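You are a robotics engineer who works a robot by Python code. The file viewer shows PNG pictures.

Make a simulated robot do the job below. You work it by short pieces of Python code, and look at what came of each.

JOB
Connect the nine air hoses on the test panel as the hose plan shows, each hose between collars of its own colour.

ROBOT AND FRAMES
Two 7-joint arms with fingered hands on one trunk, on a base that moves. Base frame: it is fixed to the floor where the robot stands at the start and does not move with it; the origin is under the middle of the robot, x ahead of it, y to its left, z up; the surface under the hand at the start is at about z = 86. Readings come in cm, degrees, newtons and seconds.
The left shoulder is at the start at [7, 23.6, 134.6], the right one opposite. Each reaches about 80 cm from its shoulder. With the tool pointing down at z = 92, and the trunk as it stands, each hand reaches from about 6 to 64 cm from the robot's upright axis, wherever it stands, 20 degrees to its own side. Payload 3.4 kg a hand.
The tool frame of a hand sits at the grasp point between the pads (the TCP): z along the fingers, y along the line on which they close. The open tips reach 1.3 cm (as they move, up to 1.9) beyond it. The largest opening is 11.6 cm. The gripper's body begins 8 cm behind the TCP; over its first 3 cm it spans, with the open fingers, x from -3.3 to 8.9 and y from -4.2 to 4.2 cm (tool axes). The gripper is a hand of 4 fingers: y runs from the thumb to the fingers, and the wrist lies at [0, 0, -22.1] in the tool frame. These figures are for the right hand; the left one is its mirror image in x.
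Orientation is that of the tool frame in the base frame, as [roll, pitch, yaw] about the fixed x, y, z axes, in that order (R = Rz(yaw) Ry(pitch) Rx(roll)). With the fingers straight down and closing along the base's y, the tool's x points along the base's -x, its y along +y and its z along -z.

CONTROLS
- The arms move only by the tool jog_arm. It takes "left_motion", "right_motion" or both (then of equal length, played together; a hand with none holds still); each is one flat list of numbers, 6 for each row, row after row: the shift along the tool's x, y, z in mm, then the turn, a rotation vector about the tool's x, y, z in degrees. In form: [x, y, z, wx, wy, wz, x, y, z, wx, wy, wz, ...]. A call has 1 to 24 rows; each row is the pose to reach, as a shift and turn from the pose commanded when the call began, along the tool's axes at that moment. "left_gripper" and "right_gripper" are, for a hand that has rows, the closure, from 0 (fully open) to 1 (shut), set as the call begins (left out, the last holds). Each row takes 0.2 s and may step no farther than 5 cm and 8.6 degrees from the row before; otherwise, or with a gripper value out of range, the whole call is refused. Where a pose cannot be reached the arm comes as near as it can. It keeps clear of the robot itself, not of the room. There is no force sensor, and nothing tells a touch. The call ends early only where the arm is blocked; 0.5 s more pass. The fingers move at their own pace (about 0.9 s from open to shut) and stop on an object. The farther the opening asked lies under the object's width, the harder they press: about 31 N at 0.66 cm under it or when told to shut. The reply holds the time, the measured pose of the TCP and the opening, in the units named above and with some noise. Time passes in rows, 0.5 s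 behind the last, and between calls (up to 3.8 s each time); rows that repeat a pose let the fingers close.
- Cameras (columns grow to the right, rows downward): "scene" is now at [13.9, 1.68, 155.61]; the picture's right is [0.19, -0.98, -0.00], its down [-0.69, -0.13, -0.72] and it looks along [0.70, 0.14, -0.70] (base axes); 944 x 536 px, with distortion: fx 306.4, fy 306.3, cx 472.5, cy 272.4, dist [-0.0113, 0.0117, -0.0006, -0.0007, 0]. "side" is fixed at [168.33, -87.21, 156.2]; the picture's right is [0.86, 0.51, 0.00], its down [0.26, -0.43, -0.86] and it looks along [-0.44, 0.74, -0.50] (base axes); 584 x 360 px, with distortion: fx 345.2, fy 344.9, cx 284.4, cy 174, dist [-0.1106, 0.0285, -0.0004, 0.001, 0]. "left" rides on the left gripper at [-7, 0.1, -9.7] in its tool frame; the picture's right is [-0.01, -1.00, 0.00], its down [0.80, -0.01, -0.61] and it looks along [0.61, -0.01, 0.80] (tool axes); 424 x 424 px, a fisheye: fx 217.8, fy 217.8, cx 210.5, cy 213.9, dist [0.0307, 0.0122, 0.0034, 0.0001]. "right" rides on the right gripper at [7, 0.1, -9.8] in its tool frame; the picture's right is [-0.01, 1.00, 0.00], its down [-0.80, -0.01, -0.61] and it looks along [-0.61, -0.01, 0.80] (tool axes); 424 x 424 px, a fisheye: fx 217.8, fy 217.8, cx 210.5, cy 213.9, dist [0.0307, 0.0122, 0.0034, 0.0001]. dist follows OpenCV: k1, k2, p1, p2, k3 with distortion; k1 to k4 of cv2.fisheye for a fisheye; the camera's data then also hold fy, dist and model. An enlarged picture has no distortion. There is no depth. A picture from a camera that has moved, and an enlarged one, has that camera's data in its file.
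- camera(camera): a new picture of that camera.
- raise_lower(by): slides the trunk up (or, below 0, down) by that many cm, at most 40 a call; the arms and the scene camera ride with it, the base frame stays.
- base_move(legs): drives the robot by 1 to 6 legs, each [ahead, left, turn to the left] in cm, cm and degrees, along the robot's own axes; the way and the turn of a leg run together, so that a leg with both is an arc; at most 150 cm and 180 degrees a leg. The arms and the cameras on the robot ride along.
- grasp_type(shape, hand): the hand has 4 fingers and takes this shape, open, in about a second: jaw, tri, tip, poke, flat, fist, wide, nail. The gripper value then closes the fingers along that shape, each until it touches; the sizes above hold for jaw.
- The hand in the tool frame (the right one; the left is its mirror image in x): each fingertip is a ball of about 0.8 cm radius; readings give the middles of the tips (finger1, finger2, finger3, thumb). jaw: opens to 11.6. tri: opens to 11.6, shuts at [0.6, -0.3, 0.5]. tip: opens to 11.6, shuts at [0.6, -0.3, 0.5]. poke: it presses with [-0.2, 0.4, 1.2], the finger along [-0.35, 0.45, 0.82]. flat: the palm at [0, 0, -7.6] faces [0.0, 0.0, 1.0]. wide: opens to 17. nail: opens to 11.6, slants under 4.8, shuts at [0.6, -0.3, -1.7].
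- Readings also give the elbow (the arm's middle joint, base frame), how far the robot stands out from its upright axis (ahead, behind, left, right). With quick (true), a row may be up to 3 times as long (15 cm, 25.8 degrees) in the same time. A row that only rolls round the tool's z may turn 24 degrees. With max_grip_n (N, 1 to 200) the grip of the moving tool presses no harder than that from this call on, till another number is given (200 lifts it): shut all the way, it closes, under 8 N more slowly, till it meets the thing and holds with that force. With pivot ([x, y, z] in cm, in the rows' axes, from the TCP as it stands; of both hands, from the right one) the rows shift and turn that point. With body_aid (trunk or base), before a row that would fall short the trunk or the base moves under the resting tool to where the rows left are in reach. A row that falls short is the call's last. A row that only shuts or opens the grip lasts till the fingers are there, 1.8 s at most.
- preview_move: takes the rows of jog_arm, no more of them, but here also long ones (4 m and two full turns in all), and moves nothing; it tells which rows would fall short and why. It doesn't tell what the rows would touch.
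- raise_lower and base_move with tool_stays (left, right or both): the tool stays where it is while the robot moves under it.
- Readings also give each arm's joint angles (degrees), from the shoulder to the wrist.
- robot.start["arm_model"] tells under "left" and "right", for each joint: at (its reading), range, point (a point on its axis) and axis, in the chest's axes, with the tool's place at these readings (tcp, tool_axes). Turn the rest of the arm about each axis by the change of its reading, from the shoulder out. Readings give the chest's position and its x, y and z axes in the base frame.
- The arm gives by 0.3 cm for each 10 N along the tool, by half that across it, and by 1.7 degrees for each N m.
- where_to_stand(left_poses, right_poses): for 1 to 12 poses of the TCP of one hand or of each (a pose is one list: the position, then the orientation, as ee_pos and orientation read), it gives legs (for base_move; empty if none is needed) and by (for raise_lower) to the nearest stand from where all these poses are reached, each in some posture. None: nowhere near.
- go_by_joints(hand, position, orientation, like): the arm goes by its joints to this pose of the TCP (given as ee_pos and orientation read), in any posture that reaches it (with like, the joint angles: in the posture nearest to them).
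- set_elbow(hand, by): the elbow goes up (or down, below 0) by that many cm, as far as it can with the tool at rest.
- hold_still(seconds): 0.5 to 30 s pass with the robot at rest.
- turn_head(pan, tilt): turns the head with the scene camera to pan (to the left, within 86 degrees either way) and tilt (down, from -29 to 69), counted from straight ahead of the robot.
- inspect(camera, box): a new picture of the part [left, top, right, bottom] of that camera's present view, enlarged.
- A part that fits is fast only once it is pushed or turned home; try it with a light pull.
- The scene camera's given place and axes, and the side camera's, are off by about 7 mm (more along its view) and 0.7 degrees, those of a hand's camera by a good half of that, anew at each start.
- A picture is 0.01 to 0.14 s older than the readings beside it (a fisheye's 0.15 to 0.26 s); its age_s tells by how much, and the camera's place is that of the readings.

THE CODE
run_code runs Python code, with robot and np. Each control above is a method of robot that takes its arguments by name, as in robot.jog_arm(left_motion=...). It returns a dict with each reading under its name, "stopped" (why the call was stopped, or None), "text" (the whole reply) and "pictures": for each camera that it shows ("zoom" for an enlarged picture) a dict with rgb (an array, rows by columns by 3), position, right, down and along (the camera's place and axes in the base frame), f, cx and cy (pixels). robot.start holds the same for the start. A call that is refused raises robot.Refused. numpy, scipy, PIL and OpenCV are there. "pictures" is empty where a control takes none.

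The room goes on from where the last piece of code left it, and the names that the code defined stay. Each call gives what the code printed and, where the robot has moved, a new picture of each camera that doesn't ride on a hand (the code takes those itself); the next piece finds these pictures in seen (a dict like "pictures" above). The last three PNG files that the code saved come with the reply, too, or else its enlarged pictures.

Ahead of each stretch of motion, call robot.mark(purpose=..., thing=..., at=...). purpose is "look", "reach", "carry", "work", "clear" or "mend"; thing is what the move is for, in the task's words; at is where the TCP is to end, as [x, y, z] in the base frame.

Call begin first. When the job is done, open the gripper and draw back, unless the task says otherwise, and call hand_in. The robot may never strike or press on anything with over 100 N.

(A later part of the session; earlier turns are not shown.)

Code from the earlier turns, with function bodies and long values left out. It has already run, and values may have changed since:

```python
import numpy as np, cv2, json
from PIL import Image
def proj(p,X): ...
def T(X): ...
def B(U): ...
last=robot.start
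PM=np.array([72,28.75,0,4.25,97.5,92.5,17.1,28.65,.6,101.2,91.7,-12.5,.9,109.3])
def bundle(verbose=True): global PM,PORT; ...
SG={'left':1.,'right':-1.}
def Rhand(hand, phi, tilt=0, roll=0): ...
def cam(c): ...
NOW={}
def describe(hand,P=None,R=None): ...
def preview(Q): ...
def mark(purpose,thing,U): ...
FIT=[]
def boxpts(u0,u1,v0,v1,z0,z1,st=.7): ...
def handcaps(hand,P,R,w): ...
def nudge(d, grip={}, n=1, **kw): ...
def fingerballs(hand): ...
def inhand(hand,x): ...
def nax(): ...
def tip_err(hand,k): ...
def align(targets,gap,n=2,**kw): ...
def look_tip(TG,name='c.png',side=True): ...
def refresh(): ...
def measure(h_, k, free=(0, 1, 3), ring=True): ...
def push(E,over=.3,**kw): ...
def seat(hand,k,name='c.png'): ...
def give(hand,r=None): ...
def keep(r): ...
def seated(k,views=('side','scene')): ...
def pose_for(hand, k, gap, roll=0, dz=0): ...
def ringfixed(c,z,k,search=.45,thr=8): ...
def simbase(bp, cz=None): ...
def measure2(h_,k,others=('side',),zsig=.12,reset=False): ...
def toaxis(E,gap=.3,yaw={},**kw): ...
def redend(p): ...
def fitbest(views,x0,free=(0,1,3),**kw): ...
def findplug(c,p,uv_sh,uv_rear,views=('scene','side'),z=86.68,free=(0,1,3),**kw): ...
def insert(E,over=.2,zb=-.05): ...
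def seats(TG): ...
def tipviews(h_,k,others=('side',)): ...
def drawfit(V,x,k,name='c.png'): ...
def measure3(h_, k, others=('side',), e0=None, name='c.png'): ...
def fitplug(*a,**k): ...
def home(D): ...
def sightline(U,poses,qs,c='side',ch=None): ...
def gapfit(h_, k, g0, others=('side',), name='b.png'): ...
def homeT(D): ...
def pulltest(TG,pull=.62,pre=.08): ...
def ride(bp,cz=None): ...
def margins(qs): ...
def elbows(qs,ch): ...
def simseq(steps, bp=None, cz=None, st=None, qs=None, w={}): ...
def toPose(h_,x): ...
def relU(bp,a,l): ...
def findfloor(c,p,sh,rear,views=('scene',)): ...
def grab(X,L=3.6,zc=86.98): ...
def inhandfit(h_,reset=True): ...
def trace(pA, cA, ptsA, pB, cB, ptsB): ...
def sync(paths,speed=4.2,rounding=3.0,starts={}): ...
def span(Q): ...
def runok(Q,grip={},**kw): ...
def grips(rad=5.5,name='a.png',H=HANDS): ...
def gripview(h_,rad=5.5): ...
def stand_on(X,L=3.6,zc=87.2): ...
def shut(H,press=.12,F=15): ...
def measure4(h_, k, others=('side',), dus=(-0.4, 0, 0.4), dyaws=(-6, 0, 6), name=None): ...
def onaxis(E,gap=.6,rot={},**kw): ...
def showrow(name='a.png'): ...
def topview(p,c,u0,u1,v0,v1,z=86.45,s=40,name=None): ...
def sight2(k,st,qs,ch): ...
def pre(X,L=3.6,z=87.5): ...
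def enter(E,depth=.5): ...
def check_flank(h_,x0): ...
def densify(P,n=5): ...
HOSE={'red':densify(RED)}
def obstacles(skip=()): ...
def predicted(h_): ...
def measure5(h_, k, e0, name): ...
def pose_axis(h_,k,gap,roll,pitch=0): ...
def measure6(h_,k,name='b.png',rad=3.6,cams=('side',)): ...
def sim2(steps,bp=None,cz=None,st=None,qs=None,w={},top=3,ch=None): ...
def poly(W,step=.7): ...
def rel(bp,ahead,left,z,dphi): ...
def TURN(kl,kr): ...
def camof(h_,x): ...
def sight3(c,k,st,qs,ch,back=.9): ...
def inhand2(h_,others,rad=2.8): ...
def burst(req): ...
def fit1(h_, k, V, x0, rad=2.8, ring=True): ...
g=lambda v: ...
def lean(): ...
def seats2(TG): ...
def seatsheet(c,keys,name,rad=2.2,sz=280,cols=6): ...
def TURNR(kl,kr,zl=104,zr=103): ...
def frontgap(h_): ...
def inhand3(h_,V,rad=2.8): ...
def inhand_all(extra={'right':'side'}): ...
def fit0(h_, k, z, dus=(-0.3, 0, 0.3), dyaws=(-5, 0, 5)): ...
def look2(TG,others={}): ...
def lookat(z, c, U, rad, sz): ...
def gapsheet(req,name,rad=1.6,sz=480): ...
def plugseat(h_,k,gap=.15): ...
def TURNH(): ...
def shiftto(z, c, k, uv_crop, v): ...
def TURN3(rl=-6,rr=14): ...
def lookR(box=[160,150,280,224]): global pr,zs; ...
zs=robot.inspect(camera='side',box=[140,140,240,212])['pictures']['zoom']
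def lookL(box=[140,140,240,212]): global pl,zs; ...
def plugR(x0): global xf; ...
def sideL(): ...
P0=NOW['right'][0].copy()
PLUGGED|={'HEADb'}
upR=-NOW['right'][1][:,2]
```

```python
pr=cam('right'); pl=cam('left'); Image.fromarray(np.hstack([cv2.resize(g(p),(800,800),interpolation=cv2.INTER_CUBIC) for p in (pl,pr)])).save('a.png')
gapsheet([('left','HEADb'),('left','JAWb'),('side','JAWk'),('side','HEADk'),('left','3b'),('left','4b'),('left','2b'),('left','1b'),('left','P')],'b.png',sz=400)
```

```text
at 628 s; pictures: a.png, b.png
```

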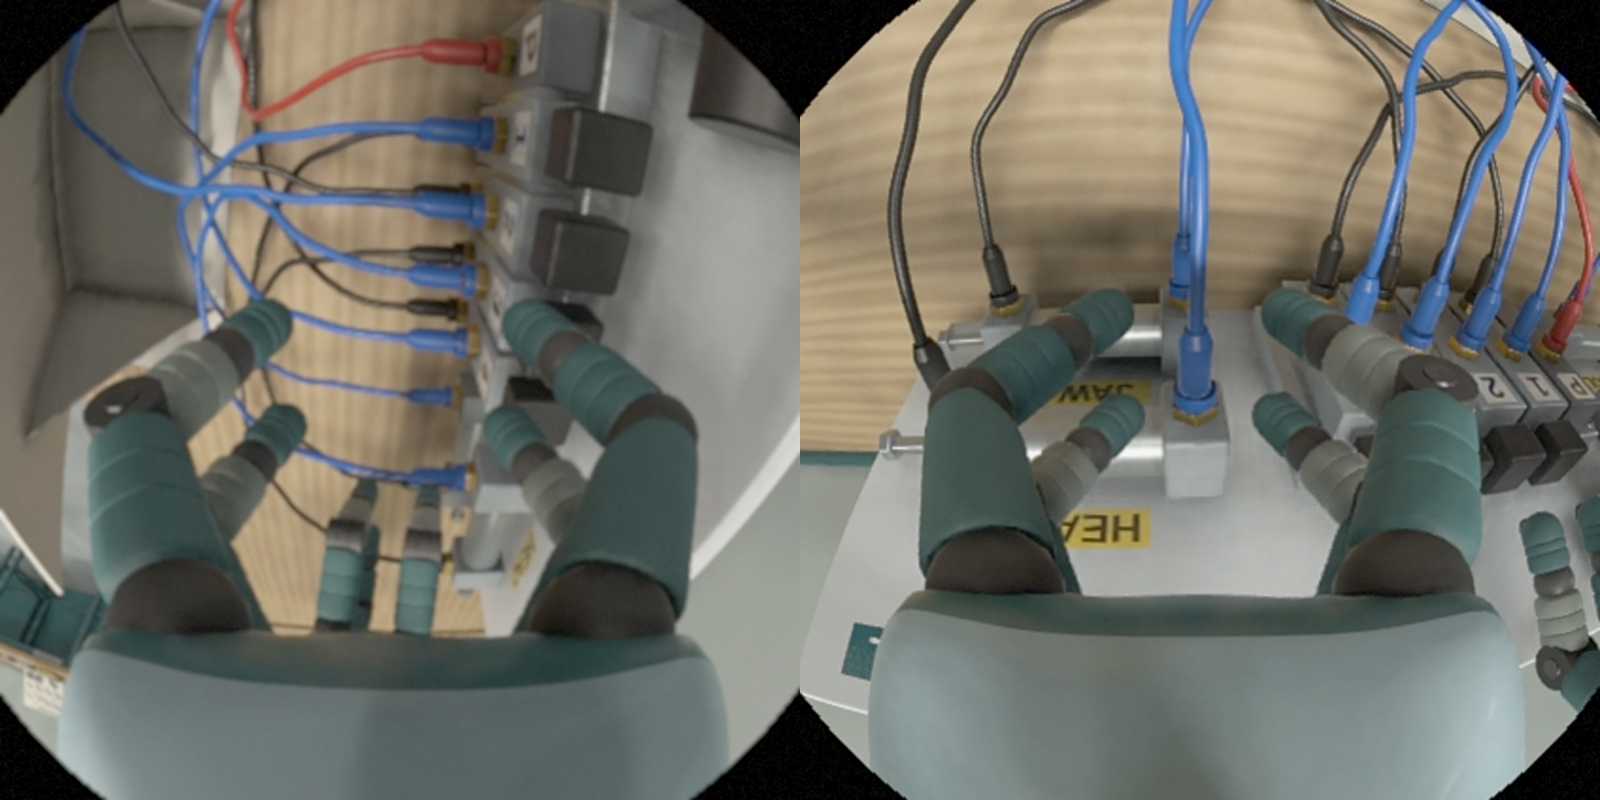

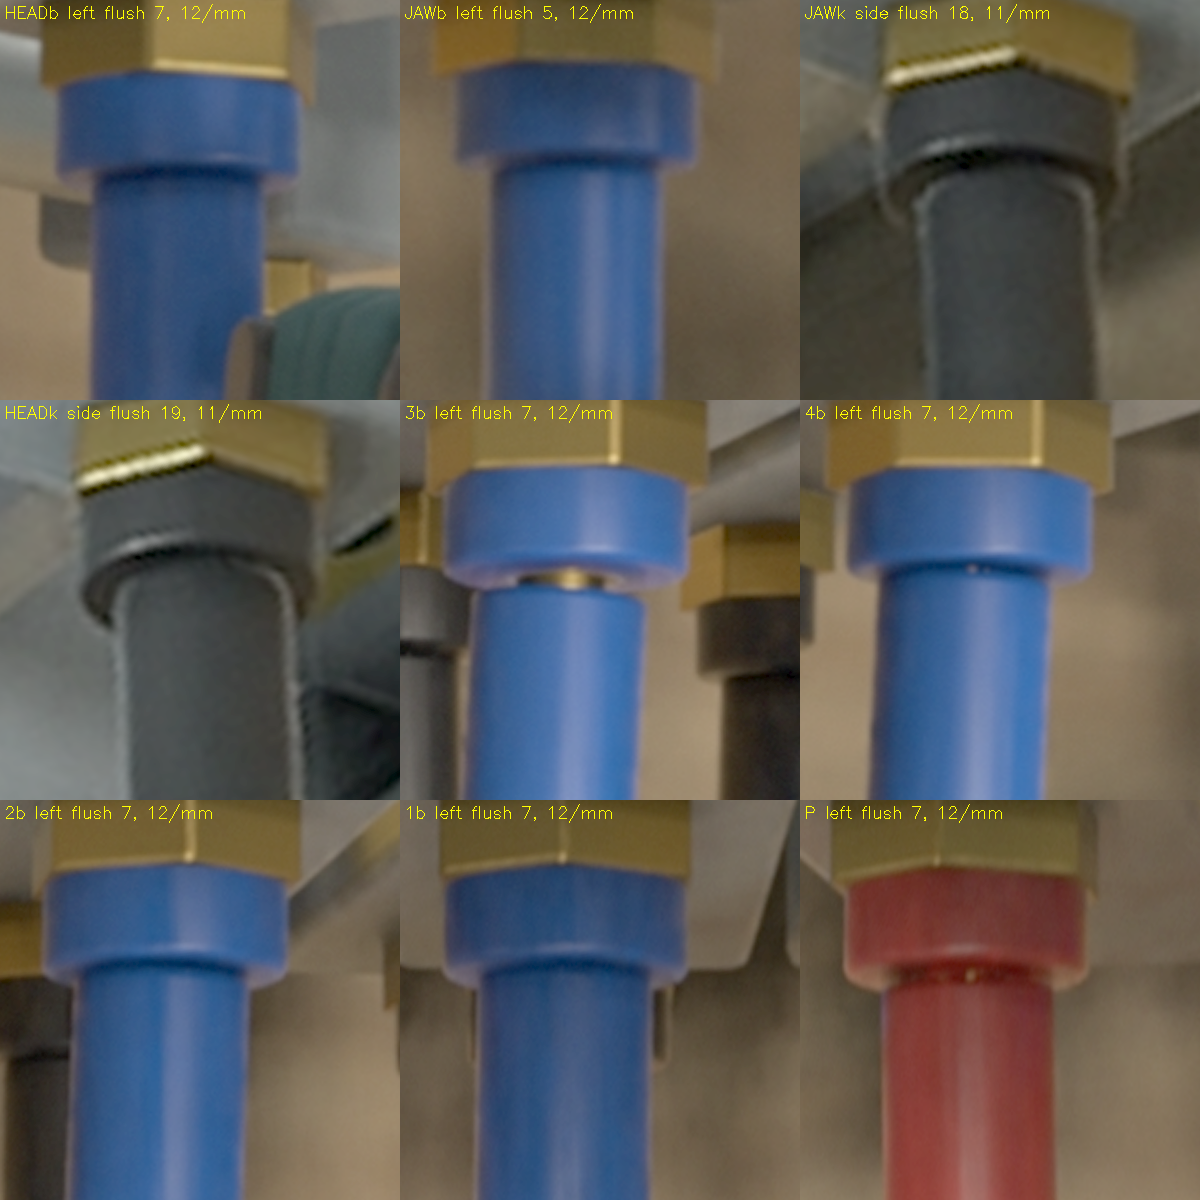

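```python
gapsheet([('left','3b'),('left','4b'),('left','P'),('left','2k'),('left','3k'),('left','4k')],'a.png',rad=1.2,sz=480)
gapsheet([('right','3b'),('right','4b'),('right','P'),('right','4k'),('right','JAWk'),('side','4k')],'b.png',rad=1.4,sz=480)
```

```text
at 628 s; pictures: a.png, b.png
```

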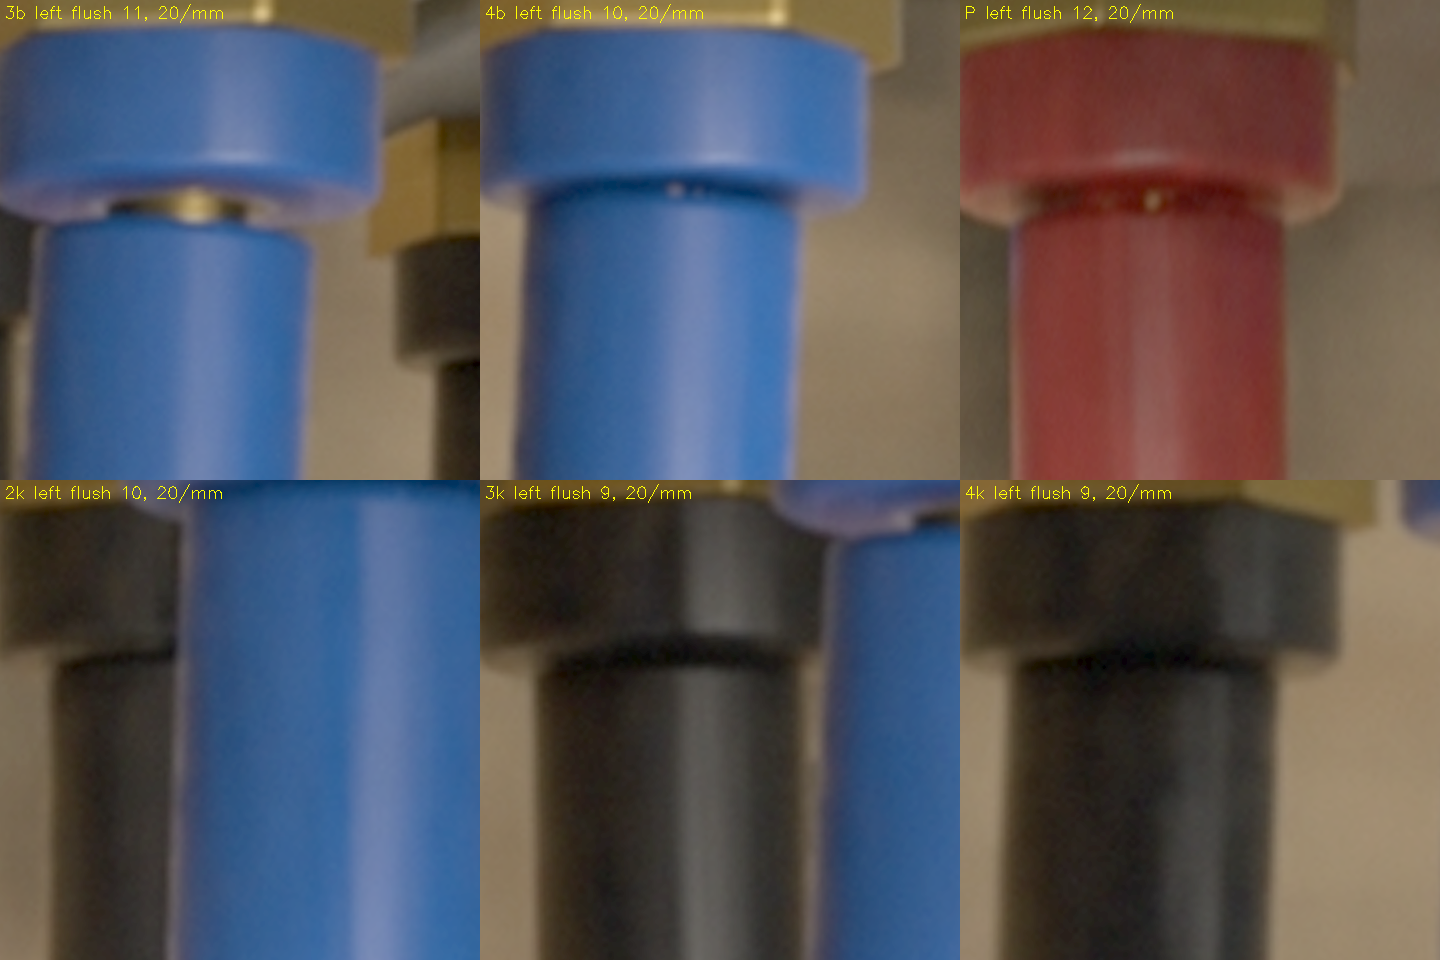

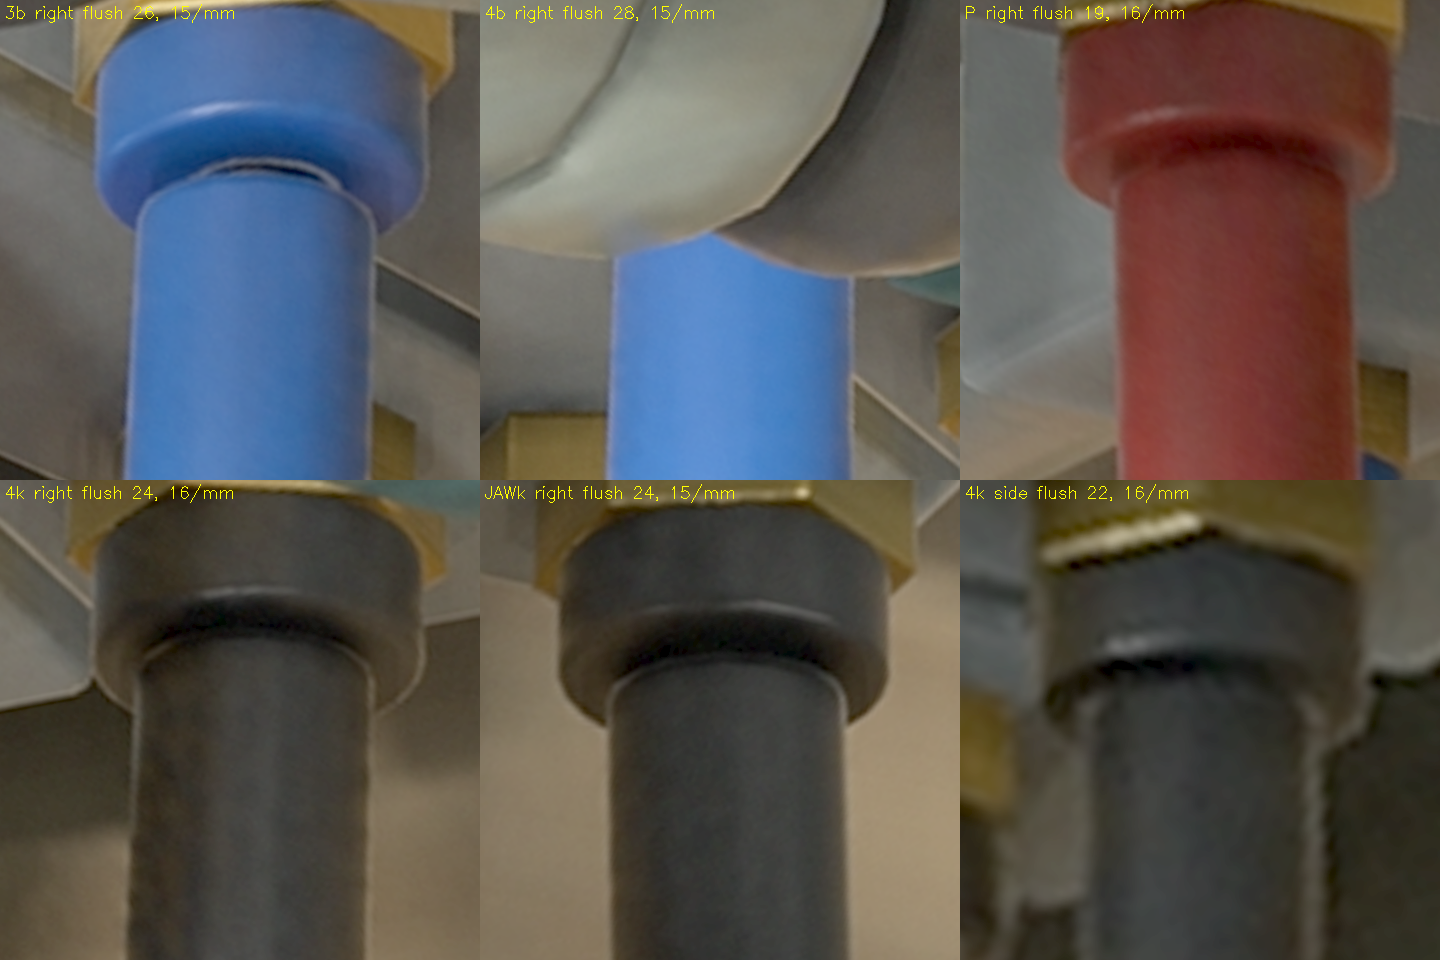

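```python
gapsheet([('right','HEADb'),('right','JAWb'),('right','JAWk'),('left','HEADb'),('left','2b'),('left','1b')],'a.png',rad=1.4,sz=480)
gapsheet([('scene','HATCHb'),('scene','HATCHk'),('scene','AIR'),('scene','BOLTb'),('scene','BOLTk'),('scene','JAWk'),('scene','HEADk'),('scene','P'),('scene','3b')],'b.png',rad=1.6,sz=400)
```

```text
at 628 s; pictures: a.png, b.png
```

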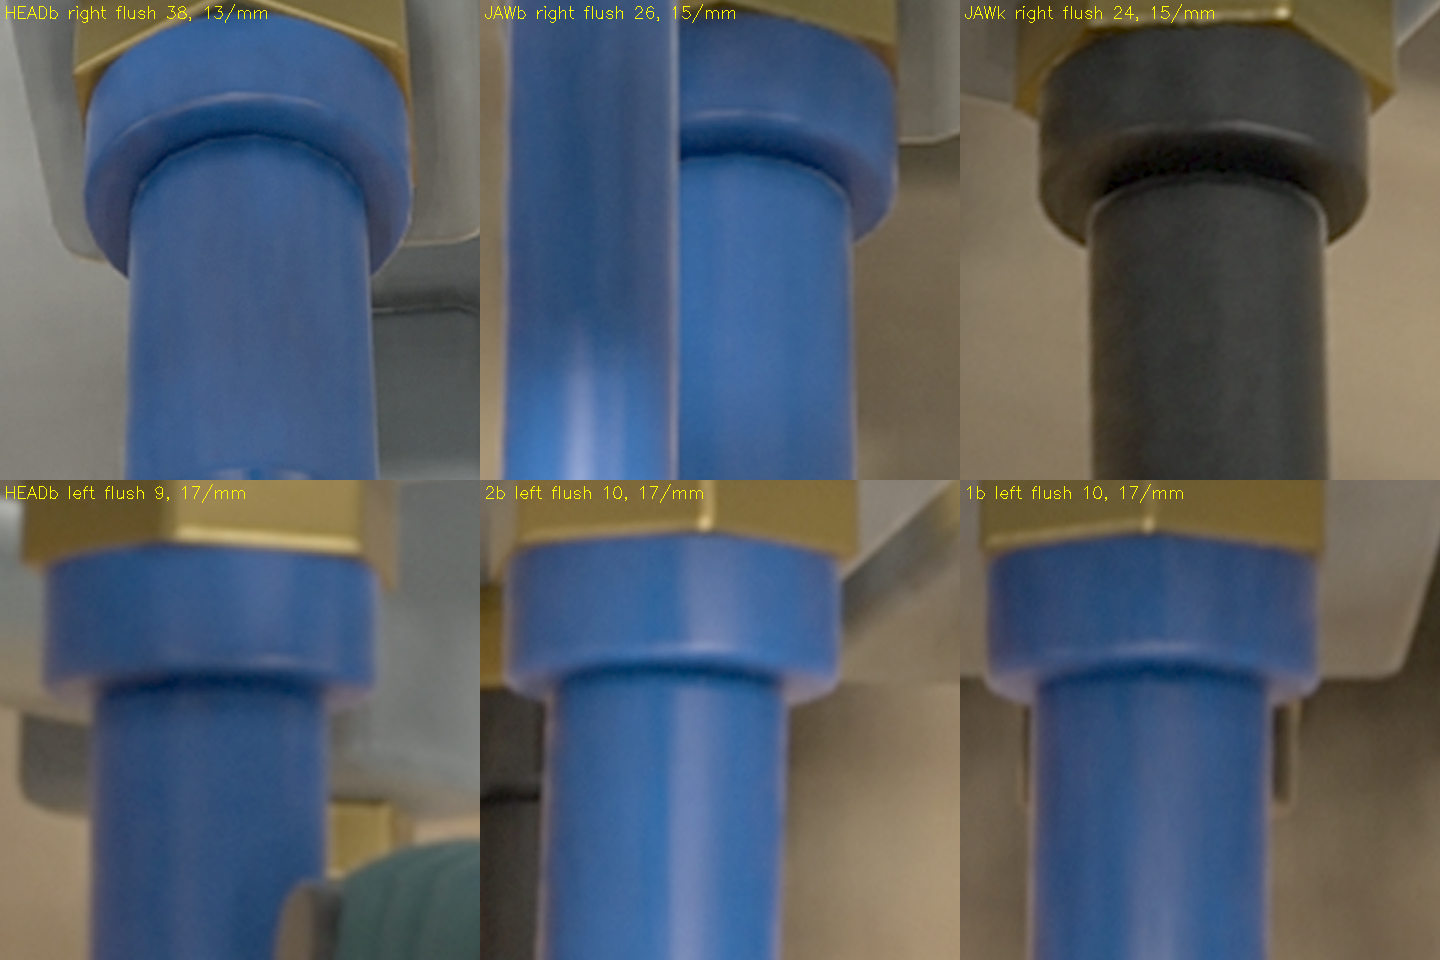

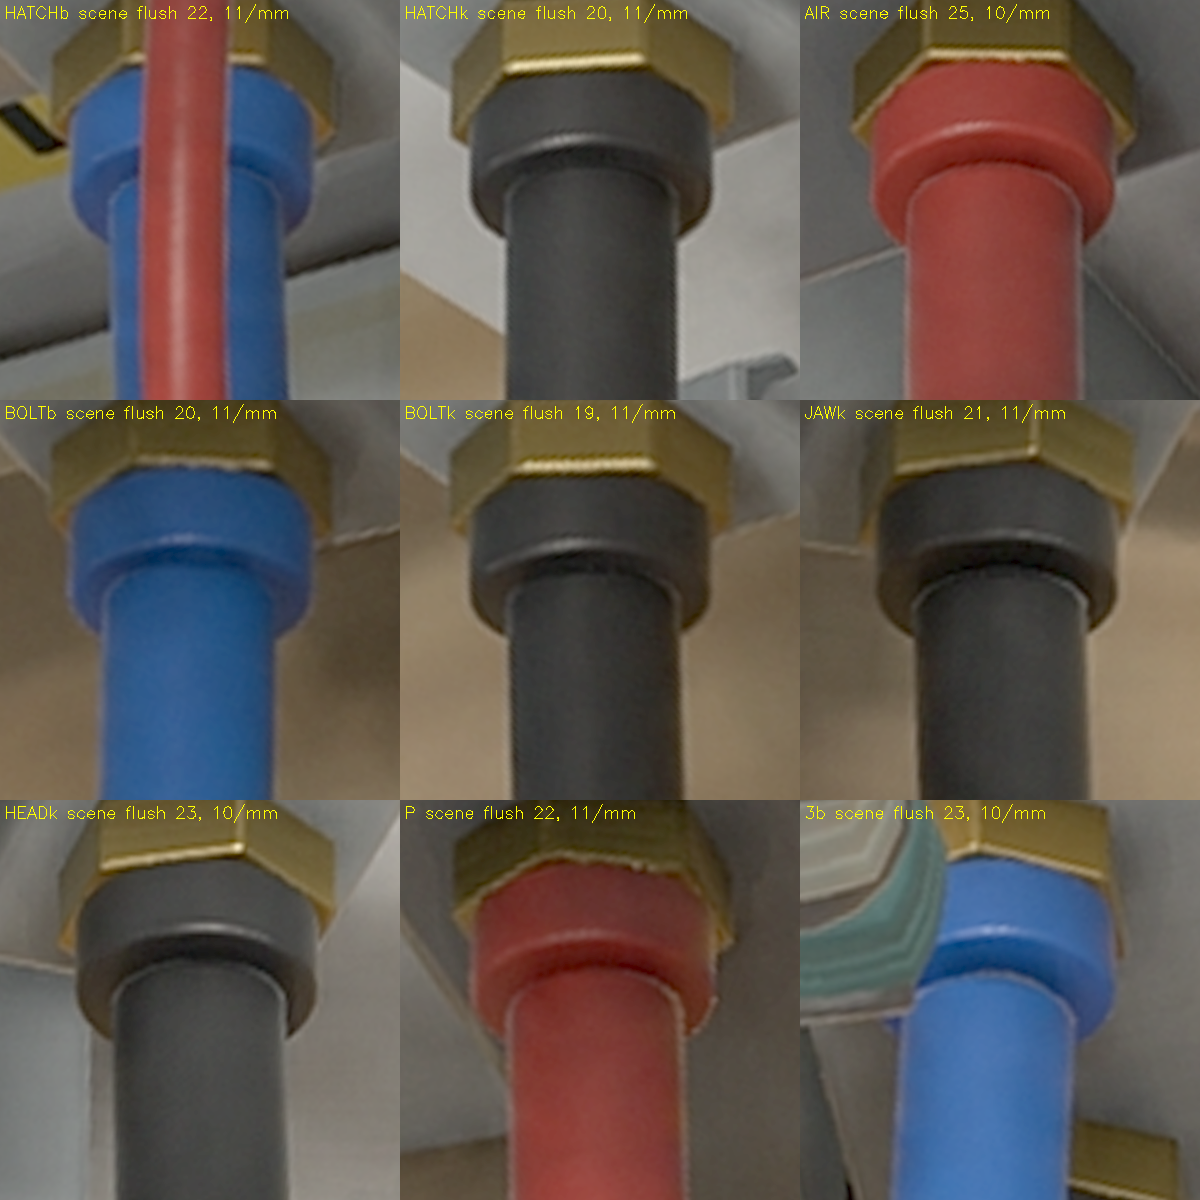

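```python
import os,glob,time
print(os.getcwd()); print([(f,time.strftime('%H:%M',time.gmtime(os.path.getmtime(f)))) for f in sorted(glob.glob('*.png'),key=os.path.getmtime)], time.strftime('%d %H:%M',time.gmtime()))
def ispic(v): return isinstance(v,dict) and 'rgb' in v
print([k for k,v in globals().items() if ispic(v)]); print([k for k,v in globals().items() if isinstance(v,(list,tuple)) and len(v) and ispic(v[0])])
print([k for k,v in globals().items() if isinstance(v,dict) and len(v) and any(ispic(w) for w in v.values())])
```

```text
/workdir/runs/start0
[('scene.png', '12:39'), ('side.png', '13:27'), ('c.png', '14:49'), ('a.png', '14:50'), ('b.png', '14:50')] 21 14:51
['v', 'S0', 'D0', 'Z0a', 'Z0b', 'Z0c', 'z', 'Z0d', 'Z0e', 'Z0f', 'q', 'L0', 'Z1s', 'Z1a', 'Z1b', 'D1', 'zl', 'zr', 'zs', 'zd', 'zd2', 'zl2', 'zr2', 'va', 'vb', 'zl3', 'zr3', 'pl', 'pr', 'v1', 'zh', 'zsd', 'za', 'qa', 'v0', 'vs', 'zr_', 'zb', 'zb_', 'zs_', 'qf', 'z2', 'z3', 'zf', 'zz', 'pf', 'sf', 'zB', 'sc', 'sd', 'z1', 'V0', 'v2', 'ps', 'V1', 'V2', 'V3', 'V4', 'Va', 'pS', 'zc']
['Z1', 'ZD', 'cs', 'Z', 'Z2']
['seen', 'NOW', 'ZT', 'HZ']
at 628 s; pictures: none, as the robot has not moved
```

```python
import collections
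cands={}
for k,v_ in list(globals().items()):
    if ispic(v_): cands[k]=v_
    elif isinstance(v_,(list,tuple)) and len(v_) and ispic(v_[0]):
        for i,w in enumerate(v_): cands['%s[%d]'%(k,i)]=w
print([k for k in zs if k!='rgb'])
for k,p in cands.items():
    try:
        if p.get('model')=='fisheye' or 'f' not in p: continue
        o=T(p['position']); vis=[]
        for nm in ('AIR','P','HEADk','4k'):
            d=B(PORT[nm])-np.array(p['position']); zc_=d@np.array(p['along'])
            if zc_<=0: continue
            uv=np.array(proj(p,B(PORT[nm]))).ravel(); H_,W_=p['rgb'].shape[:2]
            if 20<uv[0]<W_-20 and 20<uv[1]<H_-20 and p['f']/zc_>18: vis.append((nm,round(p['f']/zc_)))
        if vis: print(k,o.round(0),vis)
    except Exception as e: pass
```

```text
['position', 'right', 'down', 'along', 'f', 'cx', 'cy', 'age_s']
Z0b [ 12.   6. 156.] [('AIR', 26), ('P', 23), ('4k', 19)]
Z0c [ 12.   6. 156.] [('AIR', 26), ('HEADk', 18), ('4k', 19)]
Z1a [ 65. -35. 164.] [('AIR', 19)]
Z1b [ 65. -35. 164.] [('HEADk', 18)]
Z1[0] [ 65. -35. 164.] [('AIR', 22), ('P', 20)]
Z1[1] [ 65. -35. 164.] [('AIR', 22), ('P', 20), ('4k', 20)]
Z1[2] [ 65. -35. 164.] [('HEADk', 22), ('4k', 20)]
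zl2 [ 44.  15. 112.] [('P', 34)]
v0 [ 64.  17. 108.] [('P', 146)]
vs [188. -24. 156.] [('HEADk', 35), ('4k', 30)]
Z2[1] [ 84. -10. 154.] [('P', 27), ('4k', 27)]
Z2[3] [ 76.  15. 108.] [('4k', 46)]
at 628 s; pictures: none, as the robot has not moved
```

```python
_hc0=handcaps
def handcaps(hand,P,R,w):
    s=SG[hand]; return _hc0(hand,P,R,w)+[('fin',P+R@[s*4.6,0,-10.5],P+R@[s*4.6,0,-13],.9)]
for k in ('jk','hk','jb'): HOSE.pop(k,None)
HOSE['rods']=np.vstack([boxpts(103,107.3,31,33.3,z-1,z+1,.7) for z in (92,101.5)])
def seatpose(h_,k,gap,tilt,roll,back=0,L=1.6):
    R=Rhand(h_,90+PM[2],tilt,roll); return np.r_[PORT[k]-nax()*(gap+L)-R@[SG[h_]*1.9,0,.47+back],90+PM[2],tilt,roll]
GP={'3b':('left',.2,0,-1),'JAWk':('right',.13,8,45),'P':('left',.12,20,4),'HEADk':('right',.11,4,15),'AIR':('left',.12,5,0)}
SP=lambda k,back=0:list(seatpose(GP[k][0],k,*GP[k][1:],back=back))
A1={'left':[[75.8,23,109,45,0,0],[76.6,23.5,105,88,0,-1],SP('3b',2.8)],'right':[[95,22.5,108,91,8,15],[107,22.5,104,90,8,38],SP('JAWk',2.8)]}
A2={'left':[SP('3b')],'right':[SP('JAWk')]}
B0={'left':[SP('3b',3)],'right':[SP('JAWk',4)]}
B1={'left':[[74,22.5,104,90,8,0],[66,22.5,103.5,90,20,4],SP('P',2.8)],'right':[[107.5,23,99,90,8,40],[106,23.5,106,90,5,22],SP('HEADk',2.8)]}
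B2={'left':[SP('P')],'right':[SP('HEADk')]}
C0={'left':[SP('P',3)],'right':[SP('HEADk',3)]}
C1={'left':[[66.5,22,106,90,18,4],[66,23,113.5,90,8,0],SP('AIR',2.8)],'right':[[102.5,23,109,90,4,12],[103,20,114,90,2,8],[104,16,118,90,0,5]]}
C2={'left':[SP('AIR')]}
_=sim2([A1,A2,B0,B1,B2,C0,C1,C2],w={'left':1.9,'right':2.6},top=6)
```

```text
right/link/HEADk -0.5@14; right/tip/HEADk -0.3@14; left/tip/3b 1.7@15; right/tip/JAWk 1.9@15; left/tip/2b 2.1@15; left/tip/4b 2.2@15; left/cam/sign 9.5@12; left/link/sign 11.5@2; both// 6.2@0 | n 16
    span max 29.6
    {'left': ([91, 28, -107, 92, 91, -72, -26], 'min 39@j3'), 'right': ([52, 57, -80, 85, 121, -48, -92], 'min 42@j5')} {'left': array([ 51.,   9., 132.]), 'right': array([130.,  -3., 122.])}
left/tip/2b 0.1@0; left/tip/4b 0.2@0; left/tip/3b 0.2@0; right/tip/JAWk 0.5@0; left/link/2b 1.3@0; right/link/HEADk 1.3@0; left/cam/sign 10.3@0; left/fore/sign 11.5@0; both// 16.0@0 | n 1
    span max 25.5
    {'left': ([88, 27, -109, 90, 89, -70, -26], 'min 38@j3'), 'right': ([51, 53, -81, 82, 120, -46, -92], 'min 44@j5')} {'left': array([ 52.,   9., 131.]), 'right': array([129.,  -2., 121.])}
right/link/HEADk -0.0@0; right/tip/HEADk 0.2@0; left/tip/3b 1.9@0; left/tip/2b 2.3@0; left/link/valves 2.3@0; left/tip/4b 2.4@0; left/cam/sign 9.7@0; left/elbow/sign 13.2@0; both// 18.8@0 | n 1
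    span max 28.3
    {'left': ([91, 28, -107, 92, 91, -72, -26], 'min 39@j3'), 'right': ([53, 59, -79, 86, 122, -49, -93], 'min 42@j5')} {'left': array([ 51.,   9., 132.]), 'right': array([131.,  -3., 123.])}
right/link/HEADk 0.6@0; right/tip/HEADk 0.8@0; left/palm/red 1.5@6; left/tip/P 1.6@6; left/link/red 1.7@6; left/tip/1b 1.8@6; left/cam/sign 4.0@4; left/wrist/sign 6.9@6; both// 20.2@0 | n 7
    span max 39.4
    {'left': ([97, 53, -119, 119, 60, -65, -13], 'min 25@j4'), 'right': ([77, 53, -85, 103, 88, -72, -42], 'min 41@j4')} {'left': array([ 41.,   2., 133.]), 'right': array([129.,   1., 128.])}
left/tip/1b -0.1@0; left/tip/P 0.2@0; right/tip/HEADk 0.6@0; left/tip/red 0.7@0; left/link/1b 0.9@0; left/palm/red 1.9@0; left/wrist/sign 6.0@0; left/fore/sign 6.0@0; both// 25.9@0 | n 1
    span max 37.3
    {'left': ([93, 51, -120, 114, 57, -61, -13], 'min 26@j3'), 'right': ([74, 51, -87, 101, 86, -69, -42], 'min 43@j4')} {'left': array([ 42.,   3., 132.]), 'right': array([128.,   2., 127.])}
left/palm/red 1.5@0; left/link/red 1.6@0; left/tip/P 1.8@0; left/tip/1b 2.0@0; left/tip/red 2.1@0; right/tip/HEADk 2.1@0; left/cam/sign 5.2@0; left/wrist/sign 7.0@0; both// 26.5@0 | n 1
    span max 37.9
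    {'left': ([97, 53, -119, 119, 60, -65, -13], 'min 24@j4'), 'right': ([77, 53, -85, 103, 88, -72, -42], 'min 41@j4')} {'left': array([ 41.,   2., 133.]), 'right': array([129.,   1., 128.])}
left/link/red 1.0@1; left/tip/red 1.3@1; left/tip/AIR 1.4@5; left/link/AIR 1.8@2; left/palm/red 2.5@0; left/tip/airbox 2.7@6; left/cam/sign 3.3@1; left/flange/sign 7.6@0; both// 24.6@2 | n 7
    span max 45.3
    {'left': ([109, 57, -109, 105, 95, -82, -43], 'min 33@j6'), 'right': ([93, 59, -78, 120, 101, -97, -28], 'min 18@j6')} {'left': array([ 40.,  -0., 137.]), 'right': array([131.,  -0., 134.])}
left/tip/AIR 0.2@0; left/tip/red 0.5@0; left/tip/airbox 2.4@0; left/link/airbox 2.5@0; left/link/AIR 4.0@0; left/link/red 4.3@0; left/cam/sign 9.4@0; left/link/sign 12.2@0; both// 33.4@0 | n 1
    {'left': ([106, 57, -110, 105, 93, -78, -43], 'min 36@j3'), 'right': ([93, 59, -78, 120, 101, -97, -28], 'min 18@j6')} {'left': array([ 40.,   0., 136.]), 'right': array([131.,  -0., 134.])}
at 628 s; pictures: none, as the robot has not moved
```

```python
GP['JAWk']=('right',.13,8,58); GP['P']=('left',.12,15,0)
A1={'left':[[75.8,23,109,45,0,0],[76.6,23.5,105,88,0,-1],SP('3b',2.8)],'right':[[96,22.5,109,91,8,18],[109,22.5,104,90,8,48],SP('JAWk',2.8)]}
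A2={'left':[SP('3b')],'right':[SP('JAWk')]}
B0={'left':[SP('3b',3)],'right':[SP('JAWk',4)]}
B1={'left':[[74,23,103.5,90,5,0],[66.5,23.3,103,90,14,0],SP('P',2.8)],'right':[[108.5,23,98,90,8,50],[107,23.5,106,90,5,24],SP('HEADk',2.8)]}
B2={'left':[SP('P')],'right':[SP('HEADk')]}
C0={'left':[SP('P',3)],'right':[SP('HEADk',3)]}
C1={'left':[[67.5,23,105,90,12,2],[67,23.3,113.5,90,6,0],SP('AIR',2.8)],'right':[[102.5,23,108,90,4,14],[104,20,112,90,2,12],[106,17,115,90,0,12]]}
_=sim2([A1,A2,B0,B1,B2,C0,C1,C2],w={'left':1.9,'right':2.6},top=5)
```

```text
right/link/HEADk 1.2@14; right/tip/HEADk 1.4@14; left/tip/3b 1.7@15; right/tip/JAWk 1.9@15; left/tip/2b 2.1@15; left/cam/sign 9.5@12; left/link/sign 11.5@2; both// 6.3@0 | n 16
    span max 31.4
    {'left': ([91, 28, -107, 92, 91, -72, -26], 'min 39@j3'), 'right': ([46, 53, -75, 71, 140, -56, -113], 'min 24@j5')} {'left': array([ 51.,   9., 132.]), 'right': array([129.,  -3., 120.])}
left/tip/2b 0.1@0; left/tip/4b 0.2@0; left/tip/3b 0.2@0; right/tip/JAWk 0.6@0; left/link/2b 1.3@0; left/cam/sign 10.3@0; left/fore/sign 11.5@0; both// 17.3@0 | n 1
    span max 25.6
    {'left': ([88, 27, -109, 90, 89, -70, -26], 'min 38@j3'), 'right': ([46, 49, -76, 70, 139, -54, -113], 'min 25@j5')} {'left': array([ 52.,   9., 131.]), 'right': array([128.,  -2., 119.])}
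right/link/HEADk 1.9@0; left/tip/3b 1.9@0; right/tip/HEADk 2.1@0; left/tip/2b 2.3@0; left/link/valves 2.3@0; left/cam/sign 9.7@0; left/elbow/sign 13.2@0; both// 20.8@0 | n 1
    span max 29.1
    {'left': ([91, 28, -107, 92, 91, -72, -26], 'min 39@j3'), 'right': ([46, 54, -75, 72, 140, -57, -113], 'min 23@j5')} {'left': array([ 51.,   9., 132.]), 'right': array([129.,  -3., 120.])}
left/palm/red 0.3@7; left/link/red 0.9@7; left/palm/AIR 1.6@7; left/tip/P 1.7@7; left/link/AIR 1.7@6; left/cam/sign 5.0@5; left/flange/sign 8.5@7; both// 22.3@0 | n 8
    span max 39.8
    {'left': ([95, 55, -116, 115, 69, -63, -23], 'min 28@j4'), 'right': ([78, 53, -86, 103, 88, -72, -42], 'min 41@j4')} {'left': array([ 41.,   1., 133.]), 'right': array([129.,   1., 129.])}
left/tip/1b 0.1@0; left/tip/P 0.2@0; right/tip/HEADk 0.6@0; left/tip/red 0.6@0; left/palm/red 1.0@0; left/fore/sign 7.1@0; left/cam/sign 7.3@0; both// 26.0@0 | n 1
    span max 37.3
    {'left': ([92, 53, -117, 111, 67, -60, -23], 'min 30@j3'), 'right': ([75, 51, -88, 101, 86, -69, -42], 'min 43@j4')} {'left': array([ 41.,   2., 132.]), 'right': array([128.,   2., 128.])}
left/palm/red 0.4@0; left/link/red 0.8@0; left/palm/AIR 1.7@0; left/link/AIR 1.8@0; left/tip/P 1.8@0; left/cam/sign 5.2@0; left/flange/sign 8.5@0; both// 26.8@0 | n 1
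    span max 38.1
    {'left': ([96, 55, -116, 115, 69, -63, -23], 'min 28@j4'), 'right': ([78, 53, -86, 103, 89, -72, -42], 'min 41@j4')} {'left': array([ 41.,   1., 133.]), 'right': array([129.,   1., 129.])}
left/link/red 1.1@0; left/tip/AIR 1.4@5; left/link/AIR 1.6@2; left/palm/red 1.8@0; left/tip/red 2.0@5; left/cam/sign 4.8@0; left/flange/sign 9.2@0; both// 24.2@2 | n 7
    span max 46.8
    {'left': ([107, 58, -107, 105, 95, -82, -43], 'min 32@j6'), 'right': ([88, 66, -80, 119, 101, -88, -37], 'min 24@j4')} {'left': array([ 40.,  -0., 137.]), 'right': array([133.,  -3., 132.])}
left/tip/AIR 0.2@0; left/tip/red 0.5@0; left/tip/airbox 2.4@0; left/link/airbox 2.5@0; left/link/AIR 4.0@0; left/cam/sign 9.4@0; left/link/sign 12.2@0; both// 35.1@0 | n 1
    {'left': ([104, 57, -108, 105, 92, -79, -43], 'min 36@j6'), 'right': ([88, 66, -80, 119, 101, -88, -37], 'min 24@j4')} {'left': array([ 40.,   0., 136.]), 'right': array([133.,  -3., 132.])}
at 628 s; pictures: none, as the robot has not moved
```

```python
Q=sync(A1); print(preview(Q)[:60])
mark('mend','plugs at valve 3 blue and JAW black, reach to press them home',SP('3b',2.8))
r=runok(Q,grip={'left':.84,'right':.78})
```

```text
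every row is in reach
left fingertips at the last pose, as n
{"left joints allow a turn about the tool's z of": [140.0, -200.0], "right joints allow a turn about the tool's z of": [290.0, -60.0]}
None
left [ 76.61  23.86 101.    89.89  -0.23  -0.8 ] w 1.94 elb [ 51.1    8.51 131.72] q [89.9, 29.0, -106.0, 93.2, 89.4, -73.2, -25.4]
right [104.01  24.62  93.38  90.24   7.96  57.85] w 2.65 elb [129.11  -3.42 119.75] q [44.4, 52.3, -72.2, 71.8, 137.2, -56.6, -112.2]
base [ 85.19 -23.57  89.8 ] chest z 132.47 t 632.9
[[-1.85, 1.8, 0.44], [1.9, 1.69, 0.45], [1.97, -1.66, 0.4], [-1.96, -1.67, 0.43]] [[1.91, 1.97, 0.37], [-1.99, 2.04, 0.45], [-1.97, -2.04, 0.41], [1.95, -2.09, 0.4]]
at 633 s; pictures: scene, side
```

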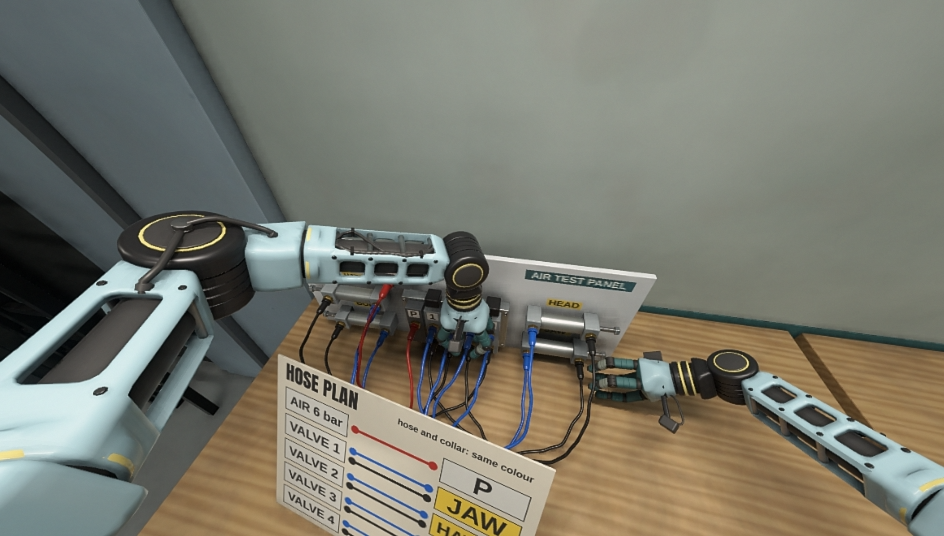

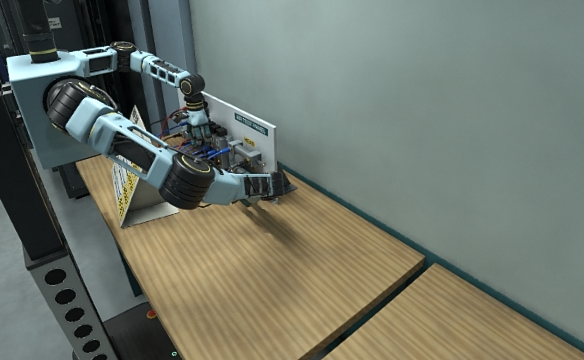

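```python
def seated_inhand(KK):
    Z=burst([(h_,PORT[k]-nax()*1.2,44) for h_,k in KK.items()]); FIT.clear(); out={}
    for (h_,k),z in zip(KK.items(),Z):
        z2,off=ringfixed(h_,z,k); best=None
        x0=np.r_[PORT[k]-nax()*GP[k][1],90+PM[2],0]; P,R=NOW[h_+'c']
        for du in (-.25,0,.25):
          for dv in (-.25,0,.25):
            x,s=fitplug([(h_,z)],x0+np.r_[R@[0,du,0]+nax()*dv,0,0],free=(0,1,3),occl=fingerballs(h_),sigmas=(.06,.03,.02),rad=2.8); im=FIT.pop()
            if best is None or s>best[1]: best=(x,s,im)
        x,s,im=best; FIT.append(im); g_=R.T@(x[:3]-1.6*nax()-P); out[h_]=g_-[SG[h_]*1.9,0,.47]
        print(h_,k,'fit-port',x[:3]-PORT[k],x[3:],s,'to go (tool)',out[h_],'ring',off)
    showrow(); return out
GO=seated_inhand({'left':'3b','right':'JAWk'})
pr=cam('right'); pl=cam('left'); Image.fromarray(np.hstack([cv2.resize(g(p),(800,800),interpolation=cv2.INTER_CUBIC) for p in (pl,pr)])).save('b.png')
```

```text
left 3b fit-port [-0.16 -0.38 -0.  ] [89.15  0.  ] 0.36 to go (tool) [ 0.06 -0.17  2.65] ring None
right JAWk fit-port [ 0.36 -0.2   0.  ] [94.79  0.  ] 0.33 to go (tool) [0.14 0.06 2.67] ring None
at 633 s; pictures: a.png, b.png
```

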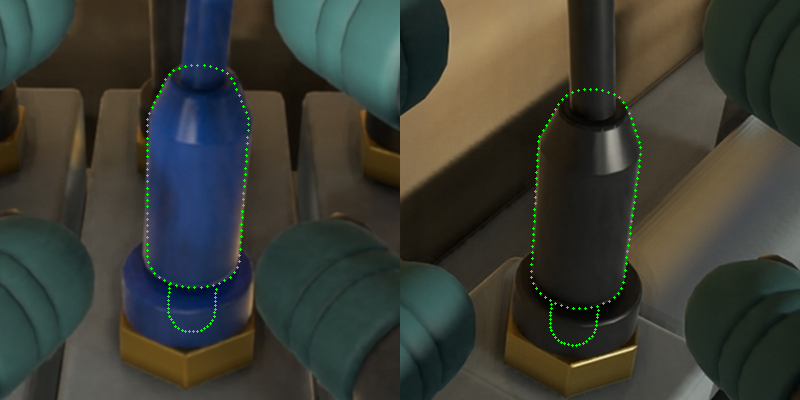

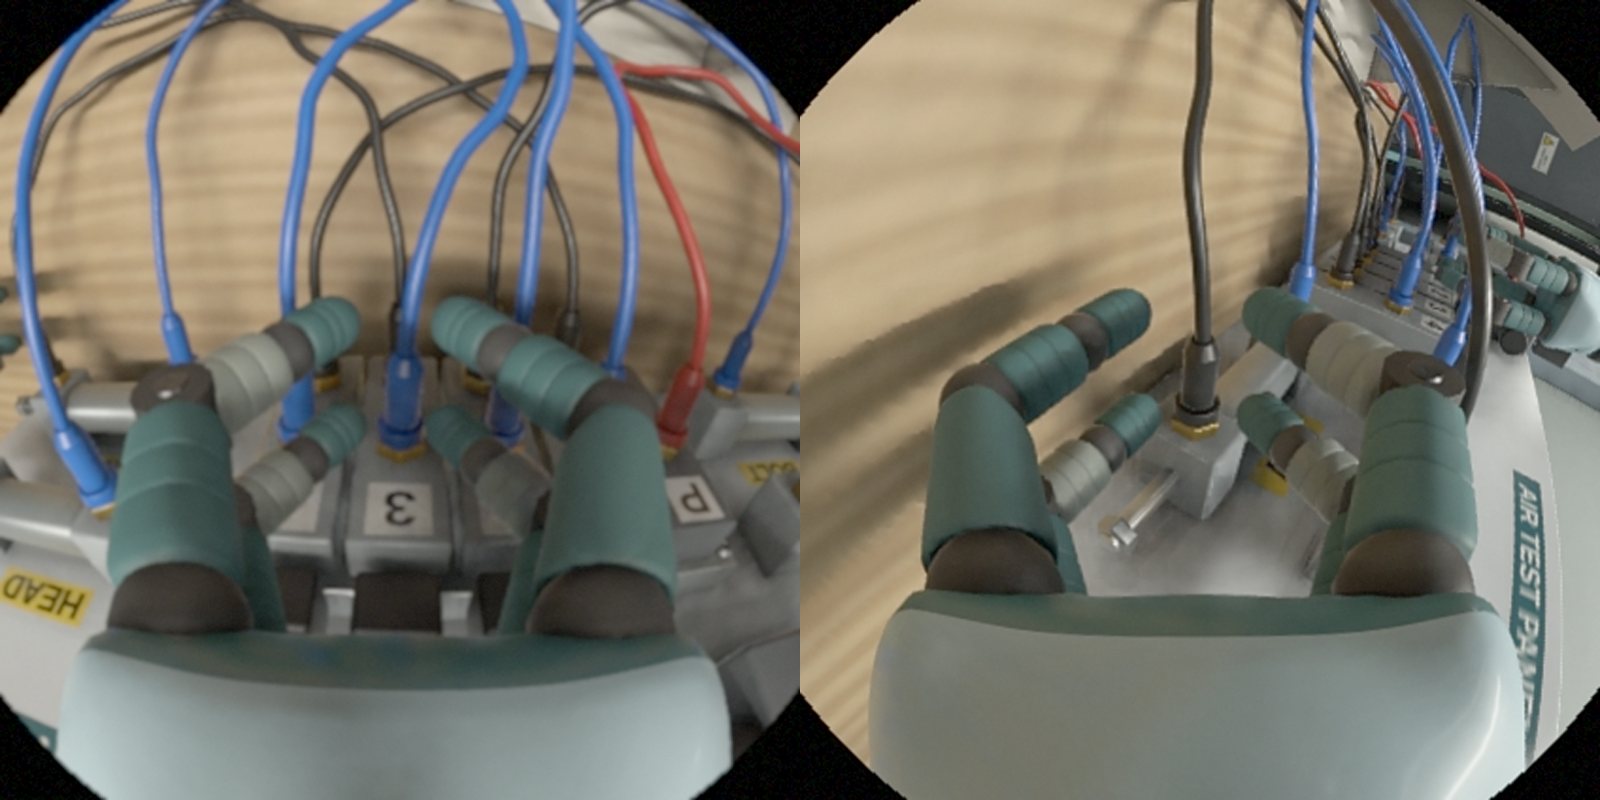

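```python
def godown(D,F=18):
    nudge({h_:[NOW[h_][1]@np.array([d[0],d[1],d[2]*f]) for f in (.3,.7,1)] for h_,d in D.items()})
    nudge({h_:[[0,0,0]]*5 for h_ in D},grip={h_:1 for h_ in D},max_grip_n=F)
    for h_ in D: print(h_,describe(h_),last[h_+'_fingertips'],frontgap(h_))
    print(lean())
mark('mend','plugs at valve 3 blue and JAW black, grip to press them home',SP('3b'))
godown({'left':[0,-.17,2.75],'right':[0,.06,2.95]})
```

```text
left [76.57 23.91 98.27 89.82 -0.23 -0.76] [[-1.91, 0.77, 0.61], [1.91, 1.14, 0.38], [1.92, -1.12, 0.43], [-1.82, -0.78, 0.58]] 2.26
right [101.38  24.74  92.19  90.2    7.96  57.84] [[1.9, 1.09, 0.5], [-1.91, 1.05, 0.38], [-1.92, -1.16, 0.32], [1.92, -0.77, 0.7]] 2.21
0.0
at 637 s; pictures: scene, side
```

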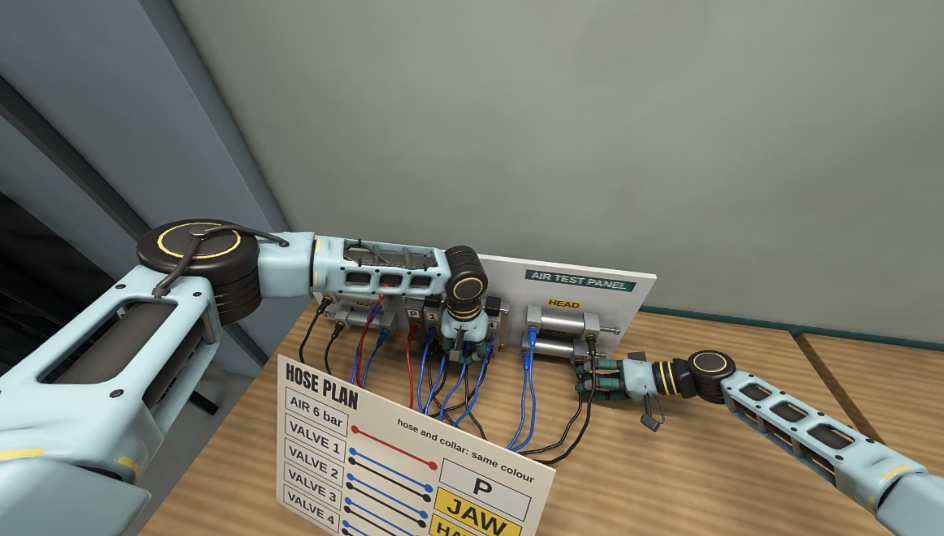

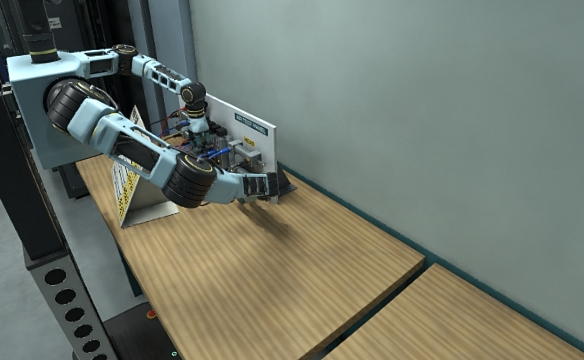

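```python
KK={'left':'3b','right':'JAWk'}; seats2(KK); grips()
```

```text
at 637 s; pictures: c.png, a.png
```

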